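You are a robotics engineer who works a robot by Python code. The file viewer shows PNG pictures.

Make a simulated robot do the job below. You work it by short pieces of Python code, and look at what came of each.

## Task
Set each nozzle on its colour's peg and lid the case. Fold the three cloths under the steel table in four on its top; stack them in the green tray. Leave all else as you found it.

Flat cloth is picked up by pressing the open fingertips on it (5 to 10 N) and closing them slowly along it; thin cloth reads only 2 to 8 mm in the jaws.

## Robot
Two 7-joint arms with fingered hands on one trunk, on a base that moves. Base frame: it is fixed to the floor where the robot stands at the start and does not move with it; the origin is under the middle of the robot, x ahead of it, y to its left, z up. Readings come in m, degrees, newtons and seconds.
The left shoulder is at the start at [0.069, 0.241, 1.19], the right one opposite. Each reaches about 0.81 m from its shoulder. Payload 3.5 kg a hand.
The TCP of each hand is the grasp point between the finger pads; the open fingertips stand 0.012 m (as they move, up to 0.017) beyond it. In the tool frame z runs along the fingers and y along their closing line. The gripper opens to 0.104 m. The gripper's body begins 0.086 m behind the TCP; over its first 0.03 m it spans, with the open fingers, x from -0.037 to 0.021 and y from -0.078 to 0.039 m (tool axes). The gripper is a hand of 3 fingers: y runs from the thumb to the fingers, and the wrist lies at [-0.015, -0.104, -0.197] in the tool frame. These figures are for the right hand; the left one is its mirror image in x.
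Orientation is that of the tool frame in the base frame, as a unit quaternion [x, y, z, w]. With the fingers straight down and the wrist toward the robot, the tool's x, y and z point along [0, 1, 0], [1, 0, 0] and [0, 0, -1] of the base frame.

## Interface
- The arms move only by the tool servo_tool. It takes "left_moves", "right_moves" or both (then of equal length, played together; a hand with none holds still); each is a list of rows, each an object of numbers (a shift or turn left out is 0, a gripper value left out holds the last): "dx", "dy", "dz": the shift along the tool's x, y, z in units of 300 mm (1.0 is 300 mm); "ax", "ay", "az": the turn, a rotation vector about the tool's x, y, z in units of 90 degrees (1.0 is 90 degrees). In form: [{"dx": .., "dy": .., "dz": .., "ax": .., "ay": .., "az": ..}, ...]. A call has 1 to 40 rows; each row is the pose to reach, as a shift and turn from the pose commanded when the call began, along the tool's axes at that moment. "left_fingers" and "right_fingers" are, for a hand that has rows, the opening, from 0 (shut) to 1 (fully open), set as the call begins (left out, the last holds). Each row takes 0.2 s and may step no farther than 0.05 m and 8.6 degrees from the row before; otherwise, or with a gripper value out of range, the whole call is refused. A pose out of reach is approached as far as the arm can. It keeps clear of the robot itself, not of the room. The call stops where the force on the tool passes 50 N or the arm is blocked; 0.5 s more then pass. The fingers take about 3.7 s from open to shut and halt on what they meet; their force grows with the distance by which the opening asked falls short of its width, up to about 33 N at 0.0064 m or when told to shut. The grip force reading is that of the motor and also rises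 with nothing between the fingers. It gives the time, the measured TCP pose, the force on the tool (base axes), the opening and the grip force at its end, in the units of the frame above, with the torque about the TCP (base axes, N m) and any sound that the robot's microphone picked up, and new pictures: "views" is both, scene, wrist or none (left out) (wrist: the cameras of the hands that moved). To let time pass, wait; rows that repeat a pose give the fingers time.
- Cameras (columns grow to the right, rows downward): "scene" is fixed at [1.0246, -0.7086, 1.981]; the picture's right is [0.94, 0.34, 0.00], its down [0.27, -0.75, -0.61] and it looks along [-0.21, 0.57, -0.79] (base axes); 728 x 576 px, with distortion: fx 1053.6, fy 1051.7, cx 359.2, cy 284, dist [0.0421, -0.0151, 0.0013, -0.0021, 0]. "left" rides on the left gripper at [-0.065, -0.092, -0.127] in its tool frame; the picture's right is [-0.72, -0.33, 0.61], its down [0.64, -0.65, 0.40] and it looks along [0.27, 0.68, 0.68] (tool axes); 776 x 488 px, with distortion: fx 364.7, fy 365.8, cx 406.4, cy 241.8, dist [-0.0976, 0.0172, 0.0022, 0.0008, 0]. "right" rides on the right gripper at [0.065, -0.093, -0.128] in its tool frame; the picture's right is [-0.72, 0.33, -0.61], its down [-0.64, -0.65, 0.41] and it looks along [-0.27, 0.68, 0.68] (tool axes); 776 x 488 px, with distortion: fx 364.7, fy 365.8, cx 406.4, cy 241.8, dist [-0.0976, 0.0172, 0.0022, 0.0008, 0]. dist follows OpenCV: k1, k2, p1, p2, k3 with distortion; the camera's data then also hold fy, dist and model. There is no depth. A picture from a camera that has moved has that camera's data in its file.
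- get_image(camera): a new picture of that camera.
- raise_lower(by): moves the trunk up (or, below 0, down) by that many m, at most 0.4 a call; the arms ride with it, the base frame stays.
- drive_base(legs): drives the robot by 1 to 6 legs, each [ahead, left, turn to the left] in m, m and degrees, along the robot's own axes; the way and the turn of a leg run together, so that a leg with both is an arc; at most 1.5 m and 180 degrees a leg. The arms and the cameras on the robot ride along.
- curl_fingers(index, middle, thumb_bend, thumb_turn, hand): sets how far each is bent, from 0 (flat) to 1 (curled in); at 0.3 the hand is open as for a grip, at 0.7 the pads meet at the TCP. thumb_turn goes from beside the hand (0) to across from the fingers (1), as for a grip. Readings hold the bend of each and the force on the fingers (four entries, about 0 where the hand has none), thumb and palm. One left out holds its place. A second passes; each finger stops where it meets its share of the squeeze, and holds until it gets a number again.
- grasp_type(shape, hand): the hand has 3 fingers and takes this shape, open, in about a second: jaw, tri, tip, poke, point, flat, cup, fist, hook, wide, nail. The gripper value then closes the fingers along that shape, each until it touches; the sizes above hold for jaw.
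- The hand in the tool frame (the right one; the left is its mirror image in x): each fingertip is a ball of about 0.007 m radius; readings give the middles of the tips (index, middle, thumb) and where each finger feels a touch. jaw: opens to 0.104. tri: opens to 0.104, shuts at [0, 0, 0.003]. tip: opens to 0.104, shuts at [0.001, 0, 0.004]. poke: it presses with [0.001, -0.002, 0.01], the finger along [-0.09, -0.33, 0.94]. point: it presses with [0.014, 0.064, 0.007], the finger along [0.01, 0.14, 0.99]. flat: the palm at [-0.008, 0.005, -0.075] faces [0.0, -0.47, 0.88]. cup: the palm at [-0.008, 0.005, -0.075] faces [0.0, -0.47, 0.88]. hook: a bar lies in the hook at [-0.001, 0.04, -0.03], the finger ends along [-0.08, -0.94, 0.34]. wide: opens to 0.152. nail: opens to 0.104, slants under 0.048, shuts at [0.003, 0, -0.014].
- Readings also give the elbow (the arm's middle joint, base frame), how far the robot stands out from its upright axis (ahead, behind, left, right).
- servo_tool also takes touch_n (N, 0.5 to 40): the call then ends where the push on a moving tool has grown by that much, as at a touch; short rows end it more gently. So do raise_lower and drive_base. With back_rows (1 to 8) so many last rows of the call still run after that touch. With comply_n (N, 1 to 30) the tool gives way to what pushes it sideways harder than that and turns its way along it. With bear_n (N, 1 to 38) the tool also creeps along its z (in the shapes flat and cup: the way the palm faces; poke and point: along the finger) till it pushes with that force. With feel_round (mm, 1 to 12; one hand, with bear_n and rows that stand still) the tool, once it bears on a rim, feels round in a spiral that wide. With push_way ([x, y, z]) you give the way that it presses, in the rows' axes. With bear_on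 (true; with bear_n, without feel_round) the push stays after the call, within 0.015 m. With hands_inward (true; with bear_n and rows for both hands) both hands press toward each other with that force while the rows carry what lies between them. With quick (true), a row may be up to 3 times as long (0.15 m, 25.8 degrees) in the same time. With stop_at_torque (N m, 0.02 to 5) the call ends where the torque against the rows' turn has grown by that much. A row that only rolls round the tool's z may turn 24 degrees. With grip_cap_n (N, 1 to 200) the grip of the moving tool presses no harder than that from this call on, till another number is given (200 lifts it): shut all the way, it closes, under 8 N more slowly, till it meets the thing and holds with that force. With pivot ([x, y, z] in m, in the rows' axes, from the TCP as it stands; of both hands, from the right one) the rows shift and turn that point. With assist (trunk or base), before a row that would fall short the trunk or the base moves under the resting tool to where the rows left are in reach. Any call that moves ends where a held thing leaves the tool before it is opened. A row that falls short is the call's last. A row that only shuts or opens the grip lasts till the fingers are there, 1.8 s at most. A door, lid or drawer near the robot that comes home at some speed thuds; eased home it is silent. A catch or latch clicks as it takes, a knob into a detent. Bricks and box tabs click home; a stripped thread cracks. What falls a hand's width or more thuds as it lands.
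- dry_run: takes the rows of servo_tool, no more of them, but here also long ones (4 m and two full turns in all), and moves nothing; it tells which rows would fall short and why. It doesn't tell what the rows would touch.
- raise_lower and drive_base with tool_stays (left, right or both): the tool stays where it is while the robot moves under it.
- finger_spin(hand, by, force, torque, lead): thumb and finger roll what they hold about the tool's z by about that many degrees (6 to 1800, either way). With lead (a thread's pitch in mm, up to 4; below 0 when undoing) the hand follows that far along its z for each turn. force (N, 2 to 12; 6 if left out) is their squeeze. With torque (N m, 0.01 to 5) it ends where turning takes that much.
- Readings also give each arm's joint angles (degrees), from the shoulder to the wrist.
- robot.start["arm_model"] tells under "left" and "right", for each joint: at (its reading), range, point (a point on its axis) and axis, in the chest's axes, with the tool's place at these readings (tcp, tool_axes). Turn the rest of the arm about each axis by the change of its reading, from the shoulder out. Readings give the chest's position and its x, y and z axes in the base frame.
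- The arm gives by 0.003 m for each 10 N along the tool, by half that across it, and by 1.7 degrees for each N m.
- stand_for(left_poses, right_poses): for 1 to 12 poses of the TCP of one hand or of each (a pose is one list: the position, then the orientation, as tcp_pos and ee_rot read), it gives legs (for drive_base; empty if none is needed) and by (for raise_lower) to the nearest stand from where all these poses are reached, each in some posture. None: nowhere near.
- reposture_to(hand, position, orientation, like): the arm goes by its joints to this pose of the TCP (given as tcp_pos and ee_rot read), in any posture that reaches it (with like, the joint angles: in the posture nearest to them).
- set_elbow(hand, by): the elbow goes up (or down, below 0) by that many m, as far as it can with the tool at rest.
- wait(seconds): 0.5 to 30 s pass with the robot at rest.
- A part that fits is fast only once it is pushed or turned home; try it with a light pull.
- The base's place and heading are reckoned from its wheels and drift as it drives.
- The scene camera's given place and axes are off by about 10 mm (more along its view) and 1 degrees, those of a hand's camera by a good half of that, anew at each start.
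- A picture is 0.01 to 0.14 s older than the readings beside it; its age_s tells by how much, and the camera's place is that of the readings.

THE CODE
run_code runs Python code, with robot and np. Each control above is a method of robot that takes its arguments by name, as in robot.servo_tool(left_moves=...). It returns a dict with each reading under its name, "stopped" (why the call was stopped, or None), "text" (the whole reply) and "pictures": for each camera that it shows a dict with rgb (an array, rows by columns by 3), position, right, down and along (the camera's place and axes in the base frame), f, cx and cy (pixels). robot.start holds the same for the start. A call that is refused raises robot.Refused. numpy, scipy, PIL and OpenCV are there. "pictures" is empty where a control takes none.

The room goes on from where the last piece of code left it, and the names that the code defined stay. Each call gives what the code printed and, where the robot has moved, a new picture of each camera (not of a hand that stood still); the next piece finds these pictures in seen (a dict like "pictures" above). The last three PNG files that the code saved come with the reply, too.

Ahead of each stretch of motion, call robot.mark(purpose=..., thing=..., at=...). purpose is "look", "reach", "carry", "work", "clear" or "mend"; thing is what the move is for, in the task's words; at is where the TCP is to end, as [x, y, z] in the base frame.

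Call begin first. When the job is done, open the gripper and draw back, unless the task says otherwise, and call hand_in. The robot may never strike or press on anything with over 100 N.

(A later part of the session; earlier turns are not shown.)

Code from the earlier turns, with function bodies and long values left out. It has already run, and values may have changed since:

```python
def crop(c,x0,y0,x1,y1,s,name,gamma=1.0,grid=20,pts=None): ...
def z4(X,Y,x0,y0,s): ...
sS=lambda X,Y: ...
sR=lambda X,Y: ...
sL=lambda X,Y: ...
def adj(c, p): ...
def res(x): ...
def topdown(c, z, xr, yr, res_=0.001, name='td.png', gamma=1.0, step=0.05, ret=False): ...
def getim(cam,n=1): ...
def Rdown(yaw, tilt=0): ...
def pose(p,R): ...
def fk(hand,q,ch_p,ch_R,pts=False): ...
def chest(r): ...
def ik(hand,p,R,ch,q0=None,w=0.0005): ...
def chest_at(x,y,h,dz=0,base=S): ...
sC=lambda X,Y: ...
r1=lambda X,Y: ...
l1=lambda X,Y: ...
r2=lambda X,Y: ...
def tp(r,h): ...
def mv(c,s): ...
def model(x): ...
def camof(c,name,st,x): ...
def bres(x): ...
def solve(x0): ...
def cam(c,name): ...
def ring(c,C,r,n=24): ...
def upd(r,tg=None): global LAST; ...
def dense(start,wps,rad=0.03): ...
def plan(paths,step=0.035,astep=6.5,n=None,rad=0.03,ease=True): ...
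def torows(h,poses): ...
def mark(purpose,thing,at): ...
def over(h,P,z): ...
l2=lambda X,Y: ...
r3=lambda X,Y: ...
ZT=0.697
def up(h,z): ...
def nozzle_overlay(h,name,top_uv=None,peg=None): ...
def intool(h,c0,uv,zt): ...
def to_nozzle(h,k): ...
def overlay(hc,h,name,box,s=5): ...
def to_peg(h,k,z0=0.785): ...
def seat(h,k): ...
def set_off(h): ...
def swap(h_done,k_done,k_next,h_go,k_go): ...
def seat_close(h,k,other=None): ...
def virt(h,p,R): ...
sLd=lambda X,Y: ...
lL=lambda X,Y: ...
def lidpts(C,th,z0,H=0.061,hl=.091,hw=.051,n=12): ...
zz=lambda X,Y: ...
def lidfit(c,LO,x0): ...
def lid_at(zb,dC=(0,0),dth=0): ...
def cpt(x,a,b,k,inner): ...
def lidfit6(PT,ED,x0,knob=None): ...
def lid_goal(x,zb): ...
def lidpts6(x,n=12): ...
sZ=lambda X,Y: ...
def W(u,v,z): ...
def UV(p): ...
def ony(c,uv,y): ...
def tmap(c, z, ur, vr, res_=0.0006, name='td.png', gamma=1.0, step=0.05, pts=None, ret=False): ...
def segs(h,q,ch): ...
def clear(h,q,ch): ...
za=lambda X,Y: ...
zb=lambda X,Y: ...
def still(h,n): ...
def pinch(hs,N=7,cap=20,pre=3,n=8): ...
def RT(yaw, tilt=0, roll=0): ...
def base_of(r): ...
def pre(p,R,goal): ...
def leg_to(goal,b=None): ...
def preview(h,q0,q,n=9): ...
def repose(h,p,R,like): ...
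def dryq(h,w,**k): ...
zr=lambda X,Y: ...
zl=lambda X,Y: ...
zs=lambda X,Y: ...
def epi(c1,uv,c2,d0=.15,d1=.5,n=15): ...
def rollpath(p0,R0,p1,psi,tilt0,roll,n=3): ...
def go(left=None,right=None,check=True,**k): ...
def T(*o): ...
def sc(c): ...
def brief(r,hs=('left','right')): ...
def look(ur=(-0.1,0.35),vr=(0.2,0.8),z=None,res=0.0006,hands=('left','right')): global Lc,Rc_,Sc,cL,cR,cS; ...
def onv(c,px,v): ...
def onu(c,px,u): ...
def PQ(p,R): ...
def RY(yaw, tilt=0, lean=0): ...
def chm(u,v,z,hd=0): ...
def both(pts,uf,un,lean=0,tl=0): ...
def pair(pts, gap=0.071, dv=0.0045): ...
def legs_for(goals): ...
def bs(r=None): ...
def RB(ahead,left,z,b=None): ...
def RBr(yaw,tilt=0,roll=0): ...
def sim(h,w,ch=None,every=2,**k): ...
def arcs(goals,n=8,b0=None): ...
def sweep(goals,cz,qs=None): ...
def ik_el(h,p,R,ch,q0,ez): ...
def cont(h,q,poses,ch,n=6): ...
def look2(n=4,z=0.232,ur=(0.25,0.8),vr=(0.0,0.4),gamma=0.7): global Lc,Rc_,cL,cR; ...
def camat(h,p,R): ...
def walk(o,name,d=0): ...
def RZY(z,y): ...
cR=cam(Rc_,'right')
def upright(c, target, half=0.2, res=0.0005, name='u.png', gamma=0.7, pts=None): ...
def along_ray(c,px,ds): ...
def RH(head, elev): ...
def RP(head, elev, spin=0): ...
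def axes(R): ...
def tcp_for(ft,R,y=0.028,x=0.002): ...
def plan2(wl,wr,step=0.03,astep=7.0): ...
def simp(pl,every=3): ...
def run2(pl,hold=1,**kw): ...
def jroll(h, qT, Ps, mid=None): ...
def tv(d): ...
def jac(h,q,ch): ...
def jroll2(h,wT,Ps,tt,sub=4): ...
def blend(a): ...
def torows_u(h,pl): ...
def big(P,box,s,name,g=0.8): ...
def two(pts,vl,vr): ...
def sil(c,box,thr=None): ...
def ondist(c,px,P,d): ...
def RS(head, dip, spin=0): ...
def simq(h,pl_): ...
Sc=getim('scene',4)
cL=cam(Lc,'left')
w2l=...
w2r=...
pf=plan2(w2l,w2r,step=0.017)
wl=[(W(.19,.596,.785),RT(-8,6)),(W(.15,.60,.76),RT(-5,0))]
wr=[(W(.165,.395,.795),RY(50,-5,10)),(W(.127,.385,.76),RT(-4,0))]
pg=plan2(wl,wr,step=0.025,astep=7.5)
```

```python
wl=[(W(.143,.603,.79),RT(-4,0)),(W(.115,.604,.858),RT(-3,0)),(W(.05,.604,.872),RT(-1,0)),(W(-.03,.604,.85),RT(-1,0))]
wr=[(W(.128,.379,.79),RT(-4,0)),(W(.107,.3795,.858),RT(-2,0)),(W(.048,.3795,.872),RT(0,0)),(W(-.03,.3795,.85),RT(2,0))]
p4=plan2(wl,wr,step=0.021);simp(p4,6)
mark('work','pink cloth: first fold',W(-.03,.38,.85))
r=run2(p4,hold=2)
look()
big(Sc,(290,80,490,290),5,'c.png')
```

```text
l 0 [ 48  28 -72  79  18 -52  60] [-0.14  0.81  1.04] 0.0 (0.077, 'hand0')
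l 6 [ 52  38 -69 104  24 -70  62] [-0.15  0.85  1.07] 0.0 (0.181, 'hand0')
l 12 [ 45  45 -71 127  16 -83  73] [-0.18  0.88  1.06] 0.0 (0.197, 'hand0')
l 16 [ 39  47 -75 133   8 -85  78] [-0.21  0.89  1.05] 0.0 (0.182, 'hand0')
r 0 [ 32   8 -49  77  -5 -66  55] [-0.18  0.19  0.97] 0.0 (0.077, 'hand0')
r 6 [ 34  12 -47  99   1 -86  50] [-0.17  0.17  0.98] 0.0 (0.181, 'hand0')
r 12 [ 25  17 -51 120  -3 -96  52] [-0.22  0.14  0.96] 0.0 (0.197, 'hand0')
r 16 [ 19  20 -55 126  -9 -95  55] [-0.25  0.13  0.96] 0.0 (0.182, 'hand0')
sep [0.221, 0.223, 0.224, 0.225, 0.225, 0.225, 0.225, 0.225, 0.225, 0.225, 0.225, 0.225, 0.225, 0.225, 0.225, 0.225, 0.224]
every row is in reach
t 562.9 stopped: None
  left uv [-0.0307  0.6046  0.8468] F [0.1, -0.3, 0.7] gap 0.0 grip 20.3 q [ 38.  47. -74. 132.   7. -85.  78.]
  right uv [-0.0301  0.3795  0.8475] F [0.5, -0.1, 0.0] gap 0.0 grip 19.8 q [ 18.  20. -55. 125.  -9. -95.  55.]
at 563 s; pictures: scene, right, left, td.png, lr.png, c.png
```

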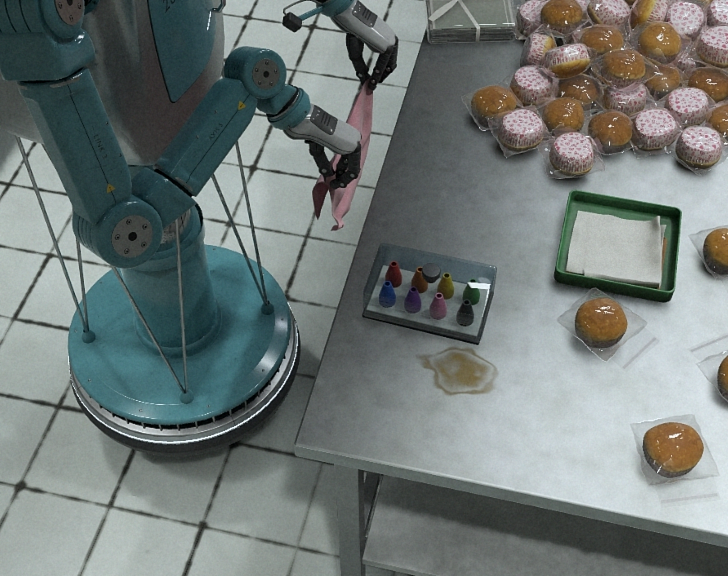

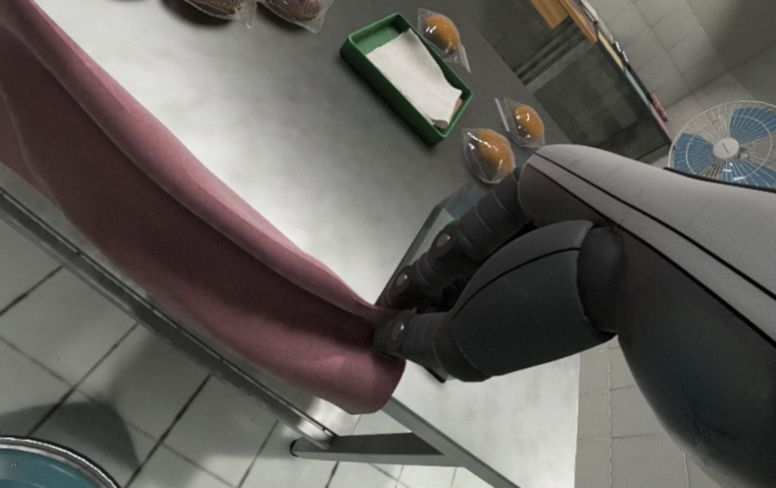

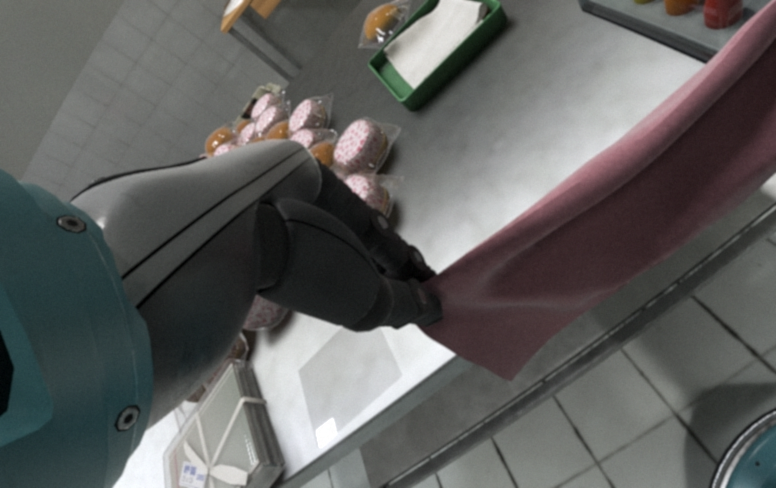

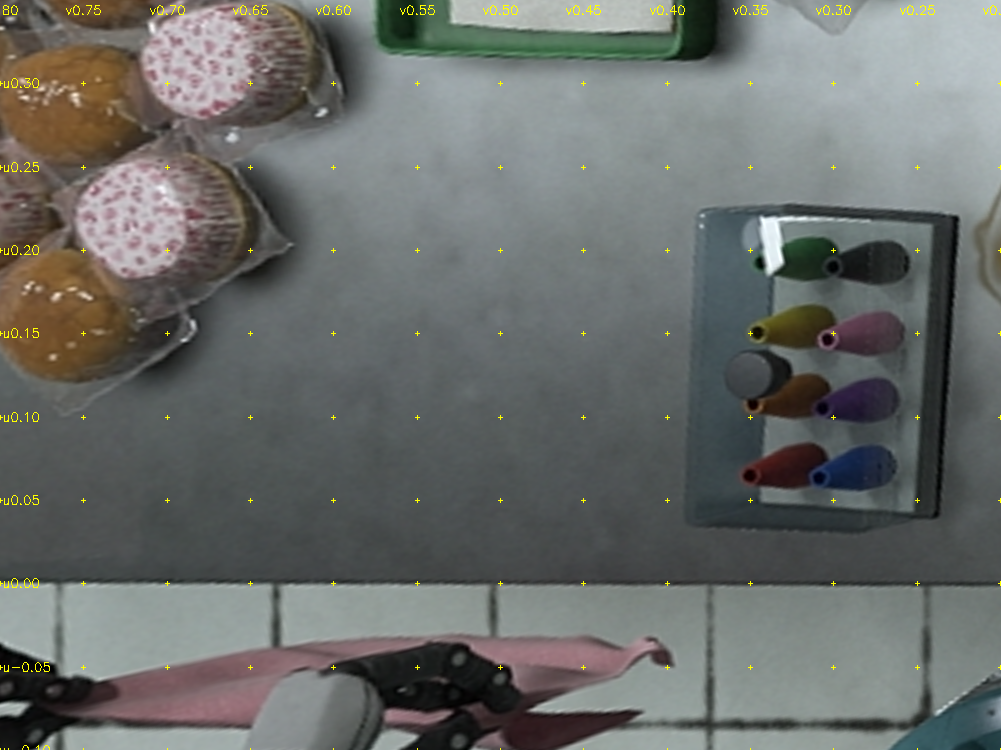

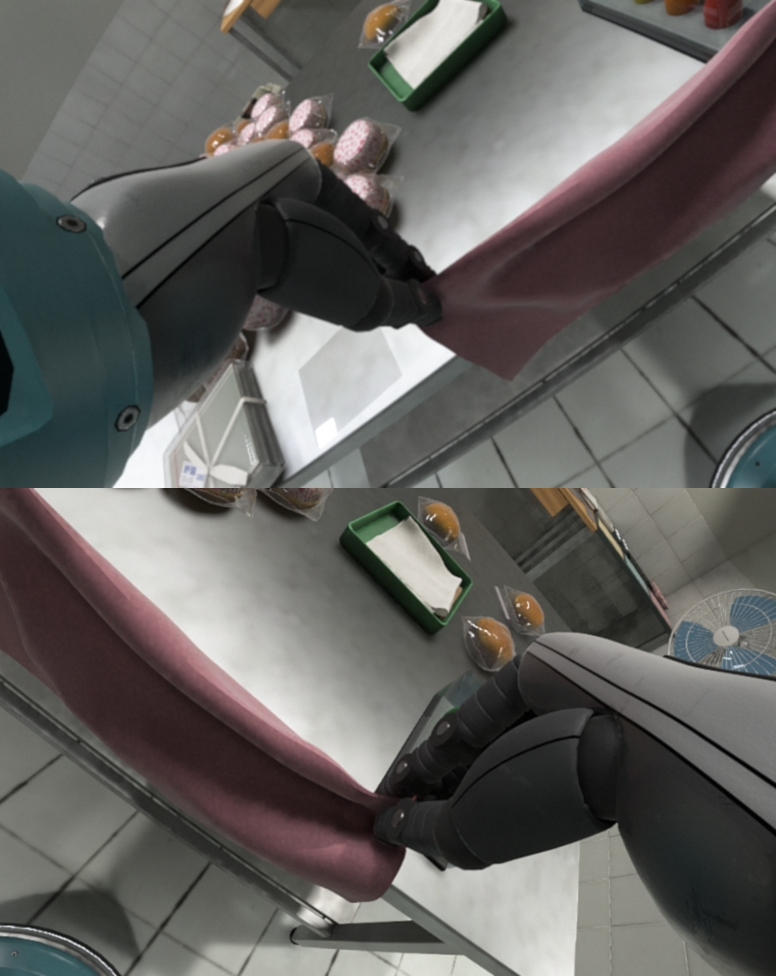

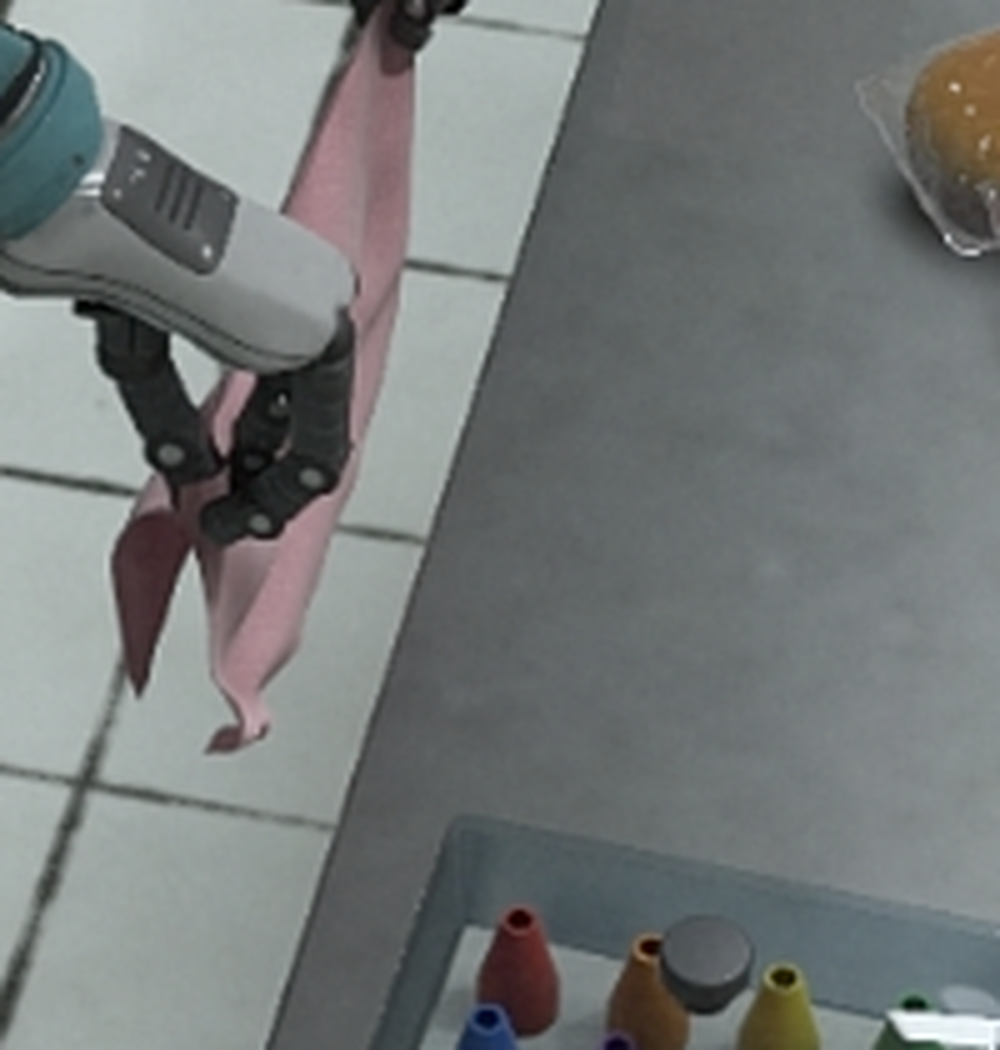

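```python
wl,wr=two([(-.038,.81,0),(-.03,.765,-2),(.015,.738,-6),(.08,.728,-11),(.165,.725,-14)],.6045,.3775)
p5=plan2(wl,wr,step=0.016)
mark('work','pink cloth: first fold, lay it on the top',W(.165,.3775,.725))
r=run2(p5,hold=1)
look()
tmap(cR,ZT+0.004,(0.0,0.22),(0.33,0.66),0.0004,'b.png')
```

```text
t 568.3 stopped: None
  left uv [0.1647 0.6055 0.7217] F [0.0, -1.0, 0.3] gap 0.0 grip 20.0 q [ 55.  18. -73.  54.  39. -52.  45.]
  right uv [0.1647 0.3775 0.7209] F [-0.4, -0.5, 0.7] gap 0.0 grip 19.7 q [ 47.  -1. -47.  44.  15. -58.  37.]
at 568 s; pictures: scene, right, left, td.png, lr.png, b.png
```

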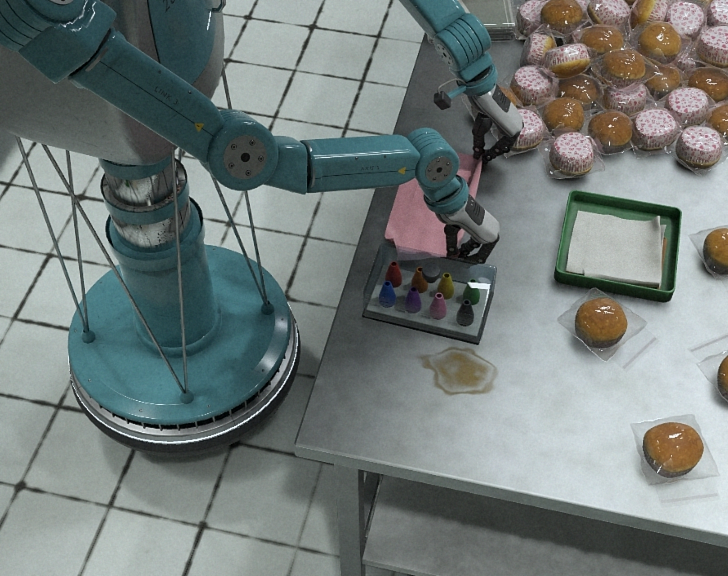

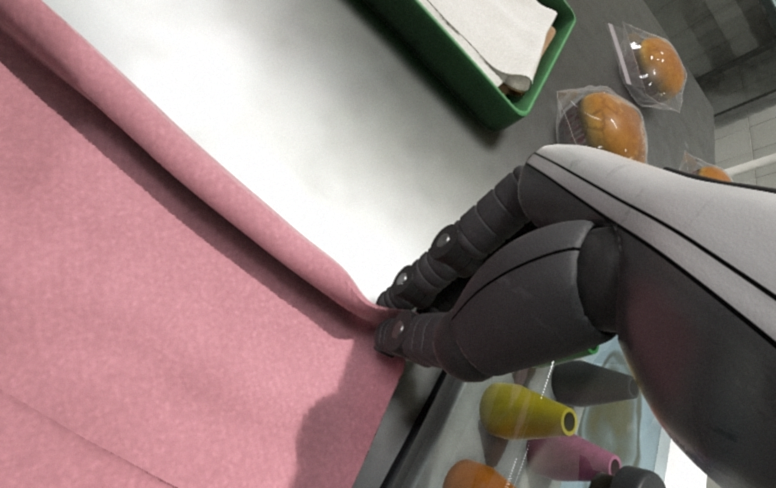

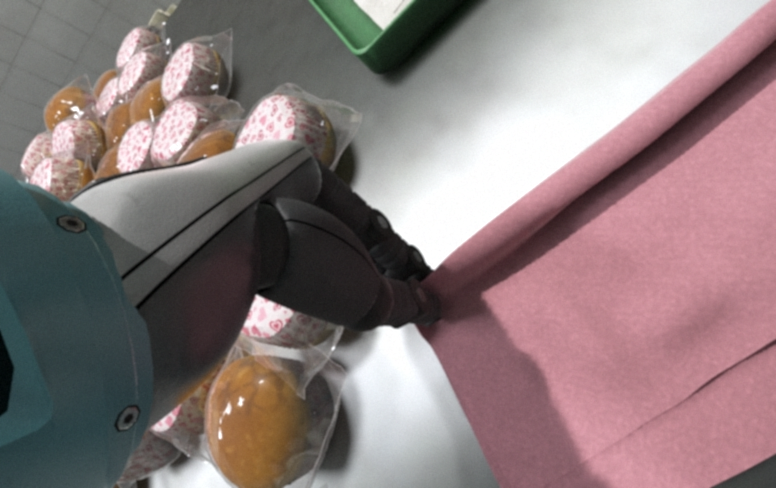

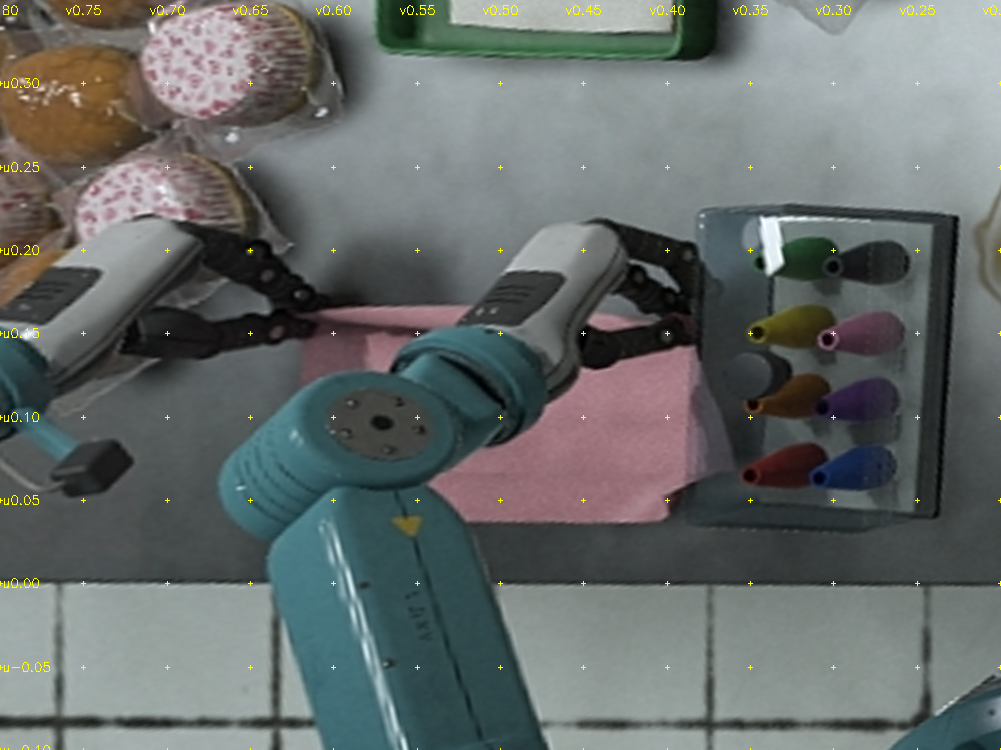

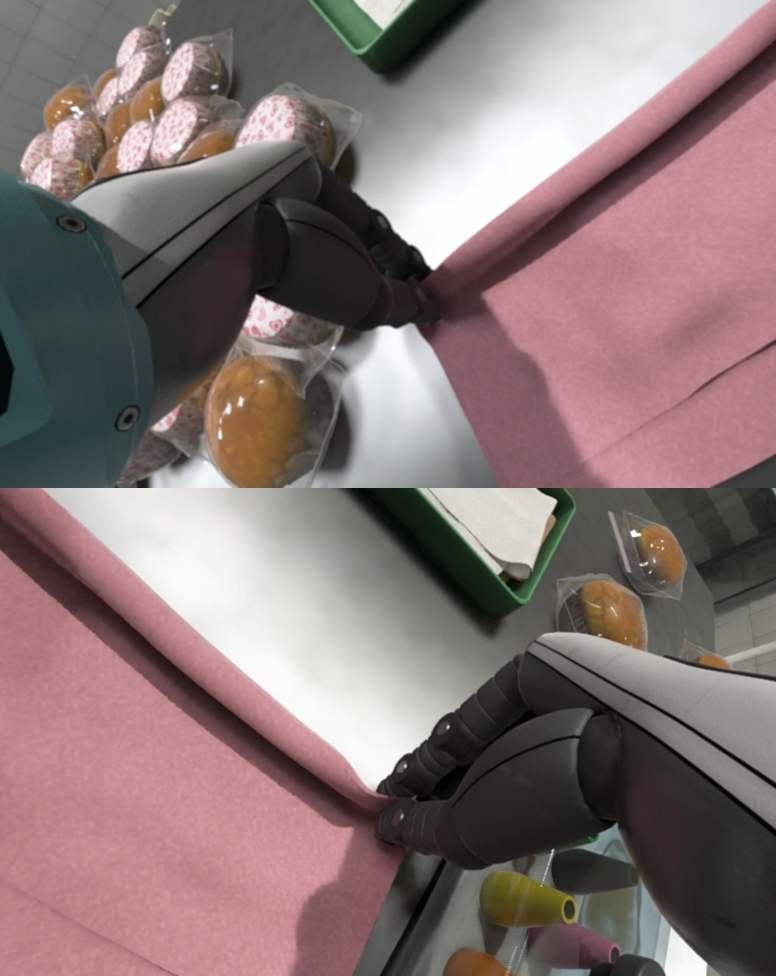

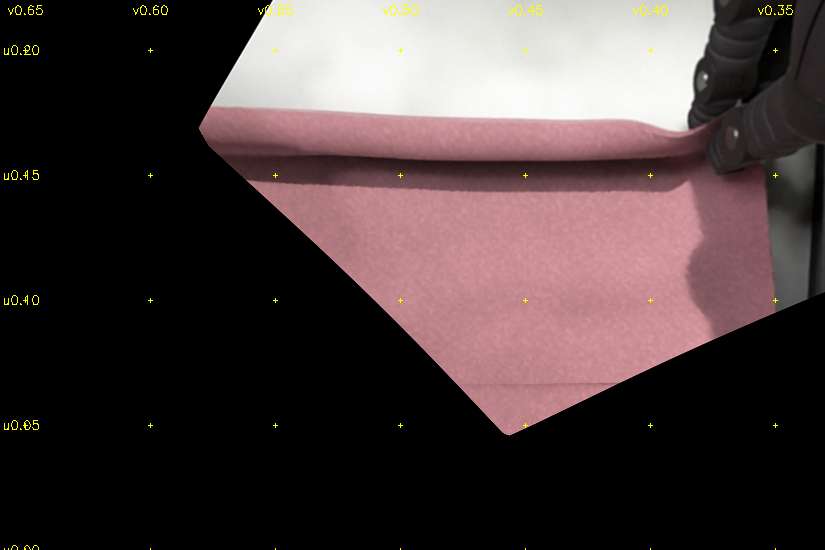

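```python
mark('clear','pink cloth: let go of the first fold',W(.175,.40,.775))
wl=[(W(.172,.603,.724),RT(0,-13)),(W(.186,.60,.726),RT(0,-10)),(W(.186,.596,.745),RT(-3,-5)),(W(.18,.59,.78),RT(-10,0))]
wr=[(W(.172,.379,.724),RT(0,-13)),(W(.186,.381,.726),RT(0,-10)),(W(.186,.386,.745),RT(3,-5)),(W(.15,.396,.785),RT(10,0))]
go(left=wl,right=wr,lf=0.45,rf=0.45,n=12,rad=0.008)
look()
tmap(cR,ZT+0.004,(0.0,0.22),(0.33,0.66),0.0004,'b.png');tmap(cL,ZT+0.004,(0.0,0.22),(0.33,0.66),0.0004,'a.png')
big(Sc,(370,130,520,280),7,'c.png')
```

```text
t 571.0 stopped: None
  left uv [0.1794 0.5906 0.7771] F [0.0, -0.1, 0.0] gap 0.046 grip 0.0 q [ 55.  27. -76.  75.  28. -48.  52.]
  right uv [0.1498 0.3954 0.7848] F [-0.1, -0.6, 0.1] gap 0.0464 grip 0.1 q [ 39.  11. -52.  78.   8. -63.  42.]
at 571 s; pictures: scene, right, left, b.png, a.png, c.png
```

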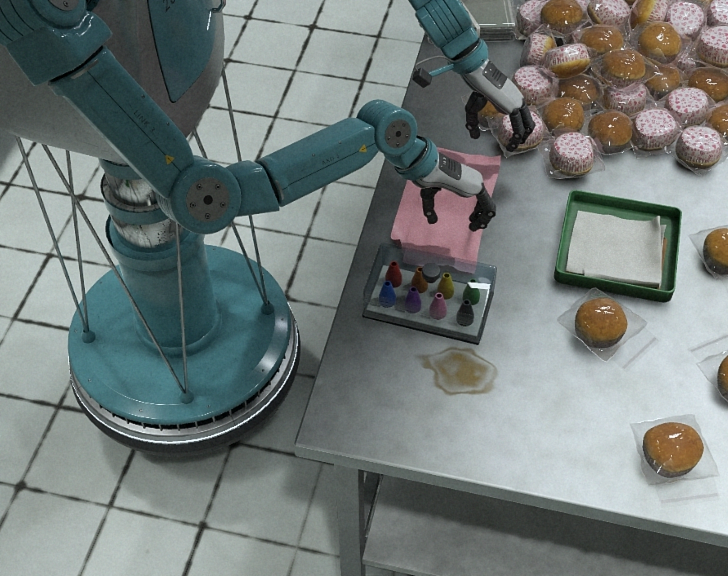

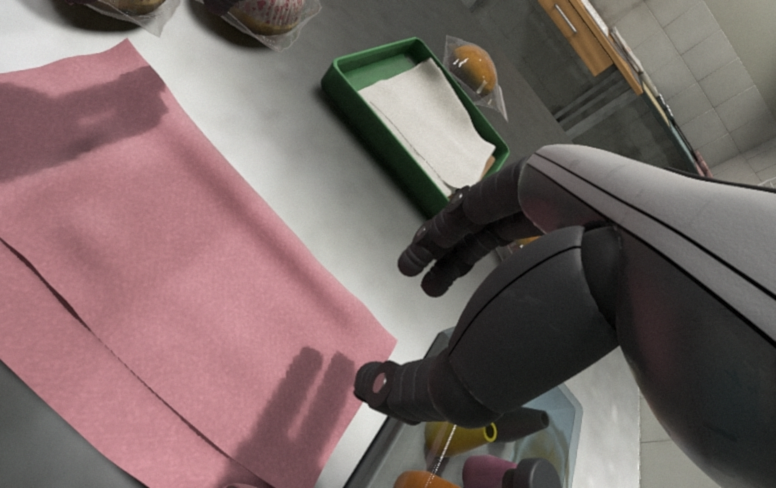

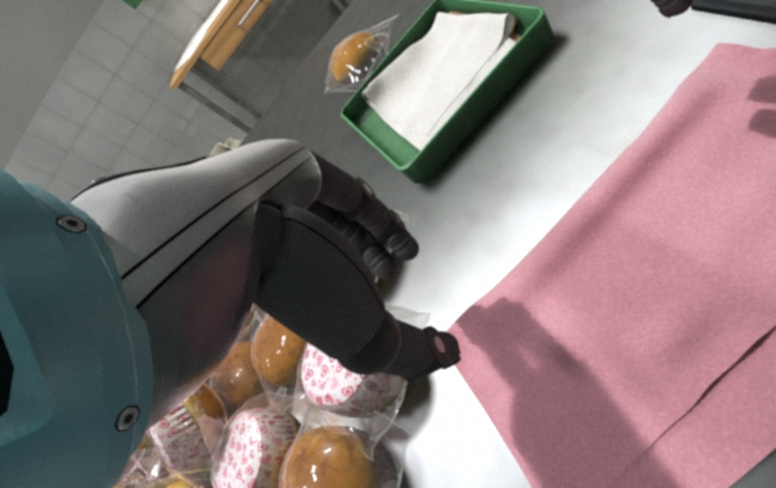

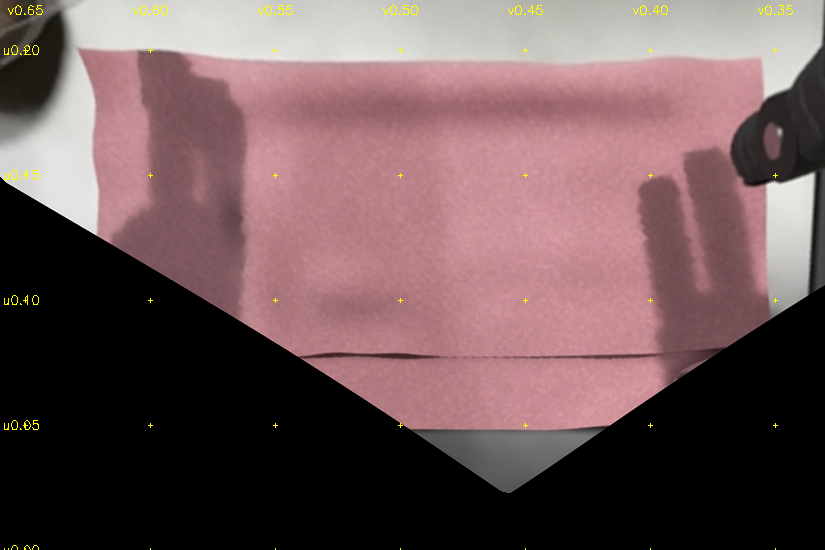

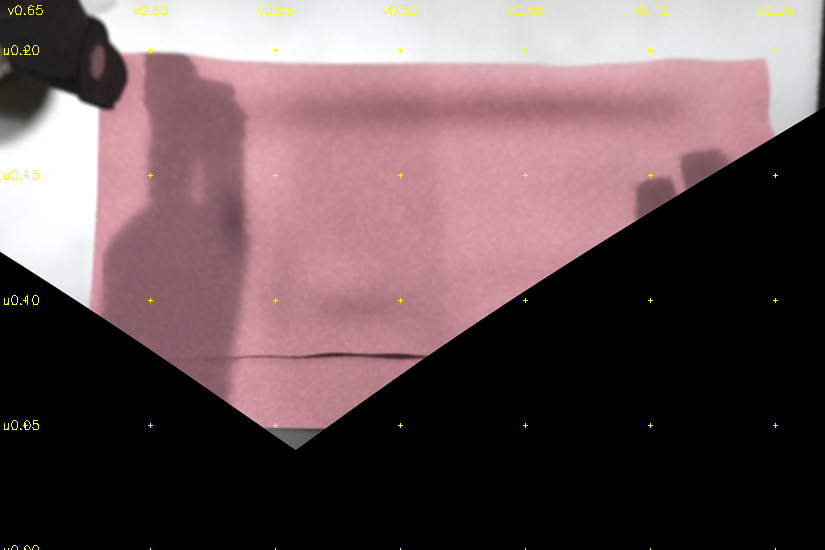

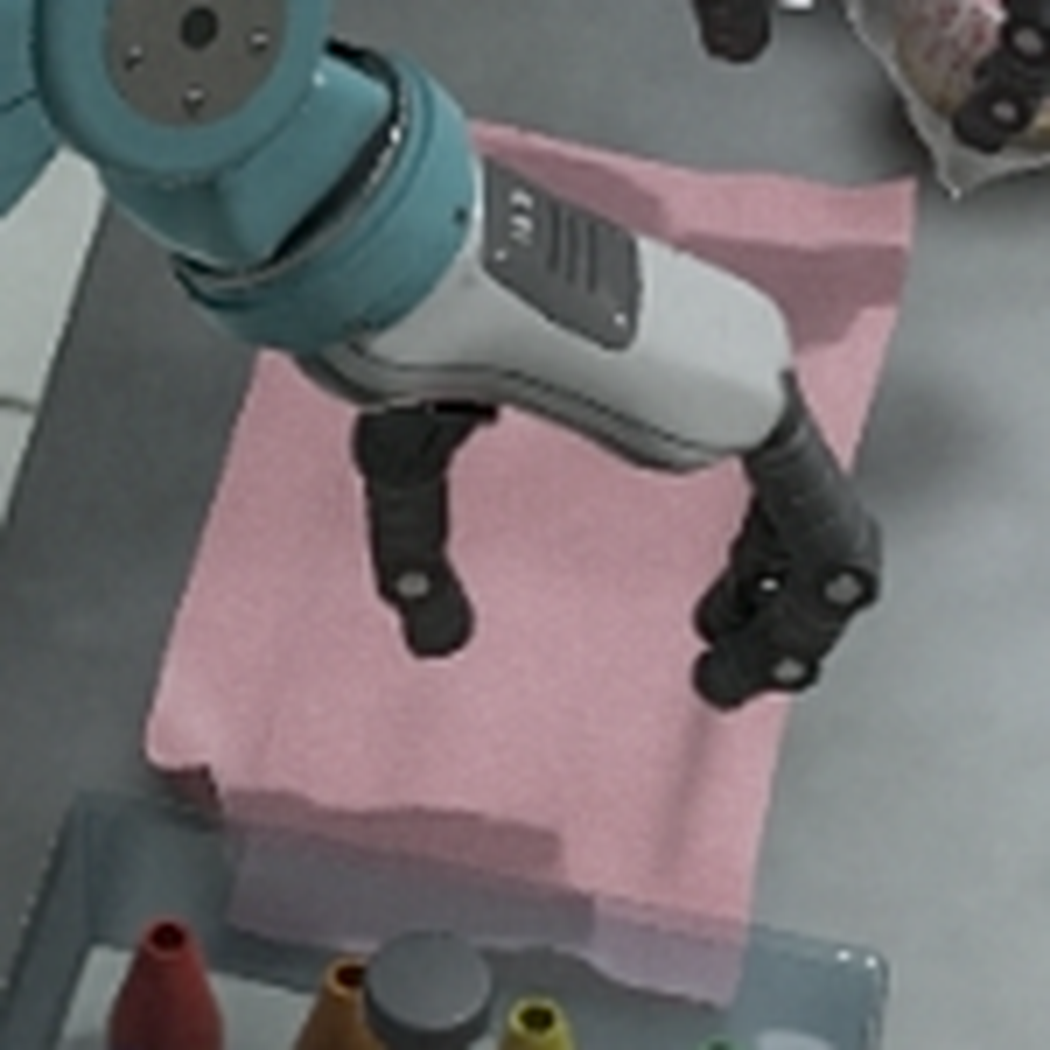

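```python
mark('reach','pink cloth: second fold',W(.171,.4875,.716))
lg=legs_for([(-0.255,0.42,0)]);print(lg)
r=robot.drive_base(legs=lg,tool_stays='both');upd(r);brief(r);print(bs())
r=robot.raise_lower(by=-0.08,tool_stays='both');upd(r);brief(r);print(bs(),r['chest position'])
wl=[(W(.177,.55,.785),RT(-50,0)),(W(.171,.4875,.765),RT(-88,0)),(W(.171,.4875,.74),RT(-90,0))]
wr=[(W(.115,.43,.787),RT(50,0)),(W(.099,.4875,.765),RT(88,0)),(W(.099,.4875,.74),RT(90,0))]
p6=plan2(wl,wr,step=0.02);simp(p6,4)
r=run2(p6,hold=1)
look()
pts=[(.099,.4875),(.171,.4875)]
tmap(cR,ZT+0.005,(0.02,0.22),(0.33,0.66),0.0004,'b.png',pts=pts);tmap(cL,ZT+0.005,(0.02,0.22),(0.33,0.66),0.0004,'a.png',pts=pts)
```

```text
[[0.13653588796882776, -0.025292870350580594, -0.4000000000000057]]
t 574.5 stopped: None
  left uv [0.1788 0.5901 0.7772] F [-0.2, -0.8, 0.2] gap 0.046 grip 0.2 q [ 41.  45. -76. 109.  12. -59.  67.]
  right uv [0.1485 0.3956 0.7854] F [-0.1, -0.6, 0.1] gap 0.0464 grip 0.2 q [ 23.  15. -58. 105.  -5. -77.  51.]
(-0.261, 0.42, -0.2)
t 576.2 stopped: None
  left uv [0.1791 0.5905 0.7772] F [-0.4, 0.2, 0.1] gap 0.046 grip 0.0 q [ 48.  51. -71. 126.  18. -72.  66.]
  right uv [0.149  0.3955 0.786 ] F [0.3, -0.3, -0.1] gap 0.0464 grip 0.0 q [ 28.  14. -56. 120.  -4. -94.  48.]
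(-0.261, 0.42, -0.2) [0.429, 0.3359, 1.1588]
l 0 [ 49  51 -72 126  20 -70  63] [-0.03  0.88  1.  ] 0.0 (0.109, 'hand0')
l 4 [ 56  53 -76 123  35 -54  39] [-0.02  0.89  1.02] 0.0 (0.113, 'hand0')
l 8 [ 64  49 -82 115  56 -46   8] [0.   0.87 1.03] 0.0 (0.111, 'hand0')
l 12 [ 68  40 -86 103  78 -46 -27] [0.04 0.83 1.03] 0.0 (0.096, 'hand0')
l 15 [ 66  37 -86  97  84 -46 -39] [0.04 0.82 1.01] 0.0 (0.068, 'hand0')
r 0 [ 28  15 -56 121  -2 -93  46] [-0.07  0.13  0.88] 0.0 (0.113, 'hand0')
r 4 [ 32  20 -59 123  13 -83  31] [-0.05  0.1   0.89] 0.0 (0.115, 'hand0')
r 8 [ 38  21 -62 119  30 -74  12] [-0.03  0.1   0.91] 0.0 (0.113, 'hand0')
r 12 [ 45  16 -67 106  48 -68 -12] [0.01 0.12 0.92] 0.0 (0.097, 'hand0')
r 15 [ 45  15 -69 100  52 -64 -22] [0.   0.13 0.92] 0.0 (0.068, 'hand0')
sep [0.193, 0.186, 0.178, 0.168, 0.159, 0.148, 0.137, 0.124, 0.107, 0.091, 0.078, 0.073, 0.072, 0.072, 0.072, 0.072]
every row is in reach
t 579.9 stopped: None
  left uv [0.1698 0.488  0.7375] F [0.0, -0.3, 1.3] gap 0.046 grip 0.0 q [ 67.  37. -88.  97.  85. -44. -39.]
  right uv [0.0981 0.4878 0.7407] F [-0.1, 0.4, 0.5] gap 0.0464 grip 0.1 q [ 45.  15. -69. 100.  52. -64. -21.]
at 580 s; pictures: scene, right, left, lr.png, b.png, a.png
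```

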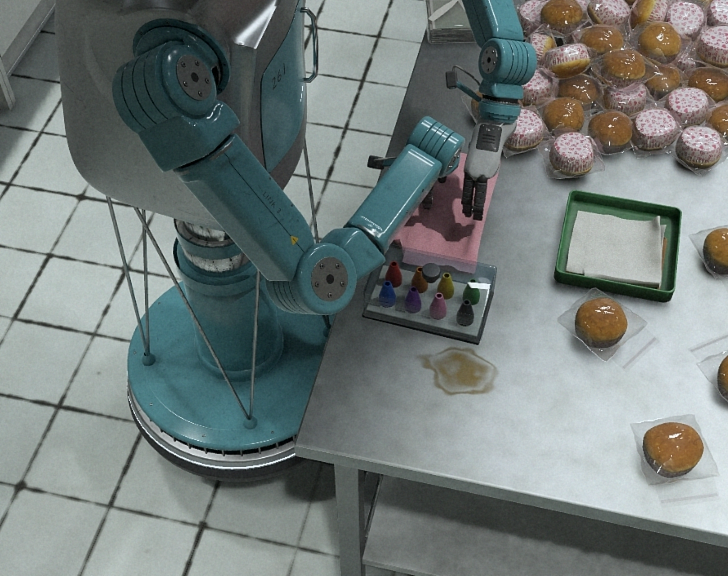

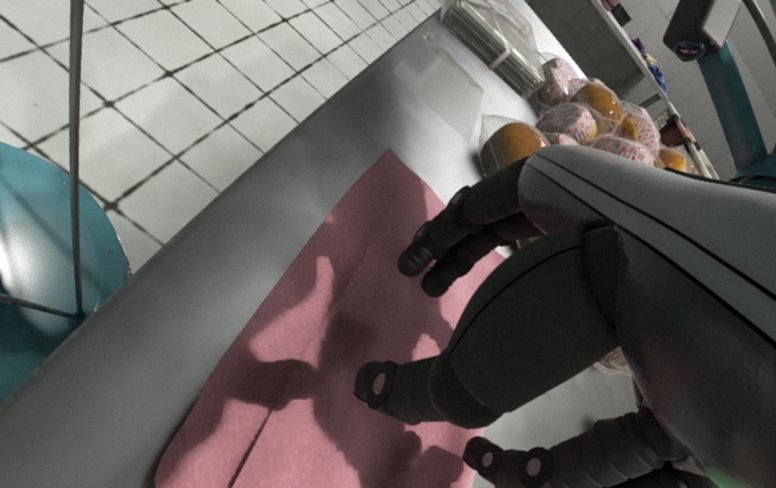

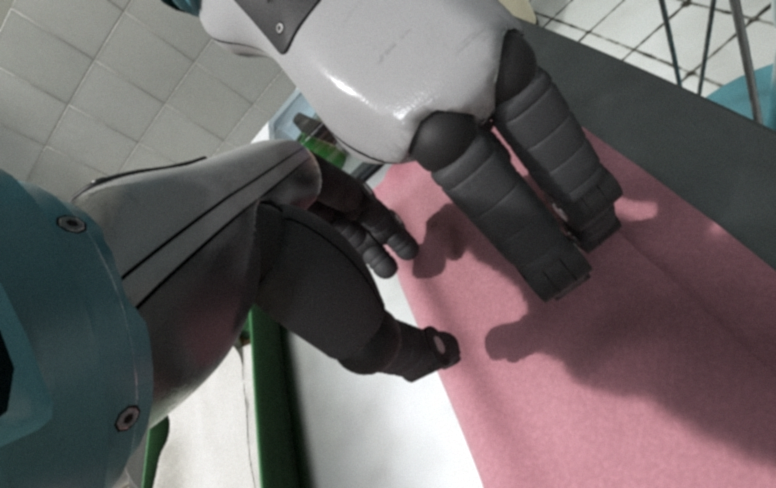

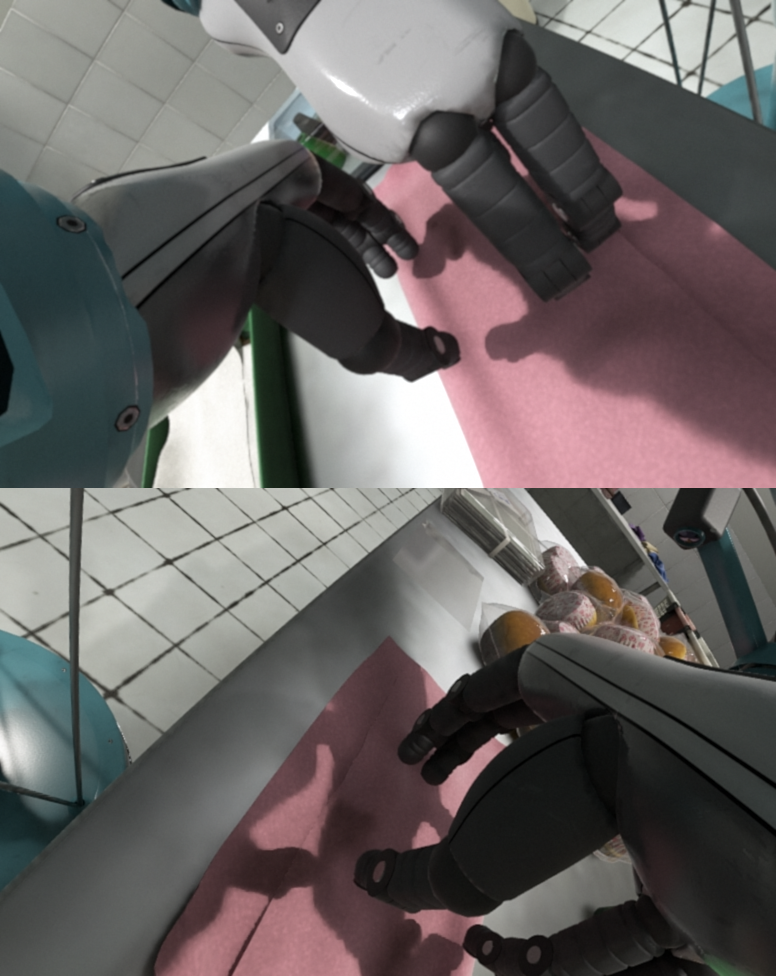

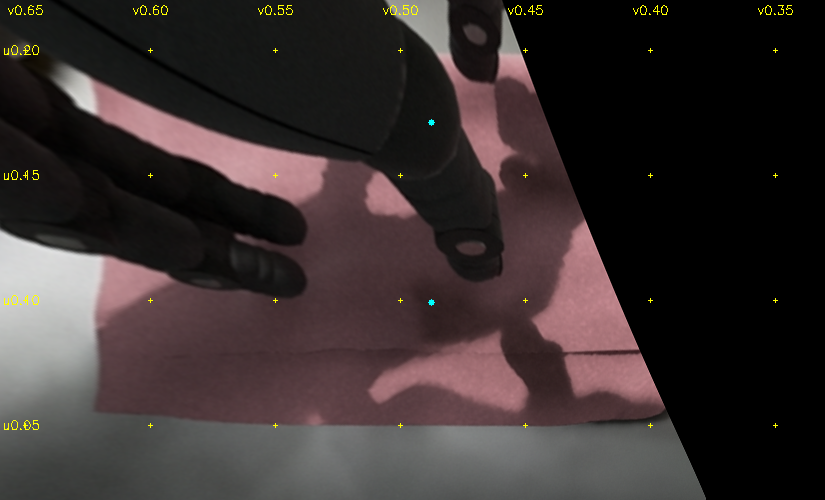

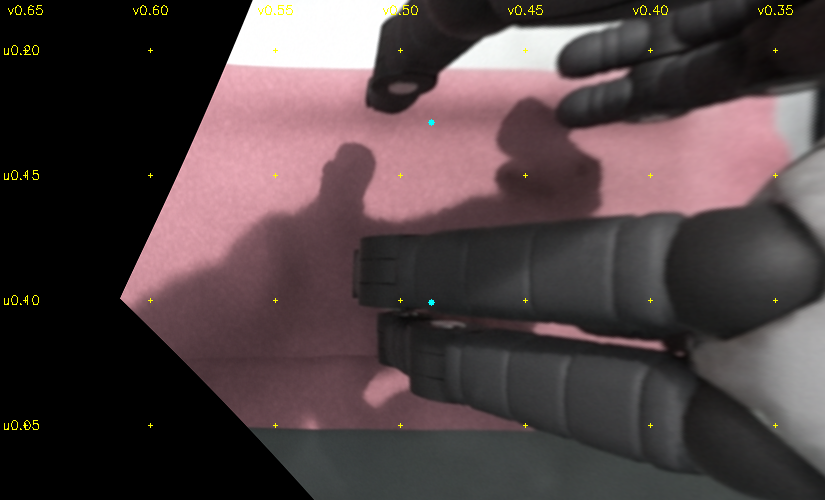

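```python
mark('work','pink cloth: pinch the second fold',W(.171,.486,.714))
go(left=[W(.171,.4865,.724)],right=[W(.099,.486,.724)],step=0.01,ease=False,quiet=True)
go(left=[W(.171,.4865,.708)],right=[W(.099,.486,.708)],touch_n=4,step=0.008,ease=False)
r=pinch(('left','right'),n=10)
go(left=[W(.170,.482,.742)],right=[W(.1,.486,.742)],step=0.009)
look()
```

```text
t 582.0 stopped: stopped in row 2 (left hand): the force on the tool changed by as much as was asked; the commanded pose now lies on the row's line, as far along as the tool got
  left uv [0.17   0.4864 0.7128] F [0.1, -0.5, 1.7] gap 0.0467 grip 0.0 q [ 64.  35. -88.  92.  85. -42. -42.]
  right uv [0.0976 0.4856 0.7153] F [-0.1, -0.3, 0.2] gap 0.0464 grip 0.0 q [ 43.  15. -70.  96.  51. -61. -24.]
t 583.0 stopped: None
  left uv [0.1702 0.4862 0.7126] F [-0.8, -0.1, 7.4] gap 0.0467 grip 0.1 q [ 64.  35. -88.  92.  85. -42. -43.]
  right uv [0.0978 0.4862 0.7126] F [-0.1, -1.7, 9.1] gap 0.0467 grip 0.1 q [ 43.  15. -70.  96.  51. -60. -25.]
t 587.5 stopped: None
  left uv [0.1696 0.4854 0.7139] F [-2.3, -1.6, 7.0] gap 0.0 grip 20.6 q [ 64.  35. -88.  93.  85. -42. -42.]
  right uv [0.0983 0.4874 0.714 ] F [1.4, 1.2, 7.2] gap 0.0 grip 20.0 q [ 43.  15. -70.  96.  51. -60. -25.]
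[[-0.0077, 0.0043, 0.0049], [0.0102, 0.0021, 0.0046], [0.0003, -0.0113, 0.0045]]
[[0.0077, 0.0024, 0.0042], [-0.0097, 0.0056, 0.0057], [-0.0003, -0.009, 0.0044]]
t 588.8 stopped: None
  left uv [0.17   0.4833 0.7382] F [-1.7, -0.8, 0.2] gap 0.0 grip 19.9 q [ 66.  36. -88.  96.  84. -44. -39.]
  right uv [0.0997 0.4848 0.7383] F [0.9, 0.5, -0.1] gap 0.0 grip 20.6 q [ 45.  15. -69. 100.  52. -64. -22.]
at 589 s; pictures: scene, right, left, td.png, lr.png
```

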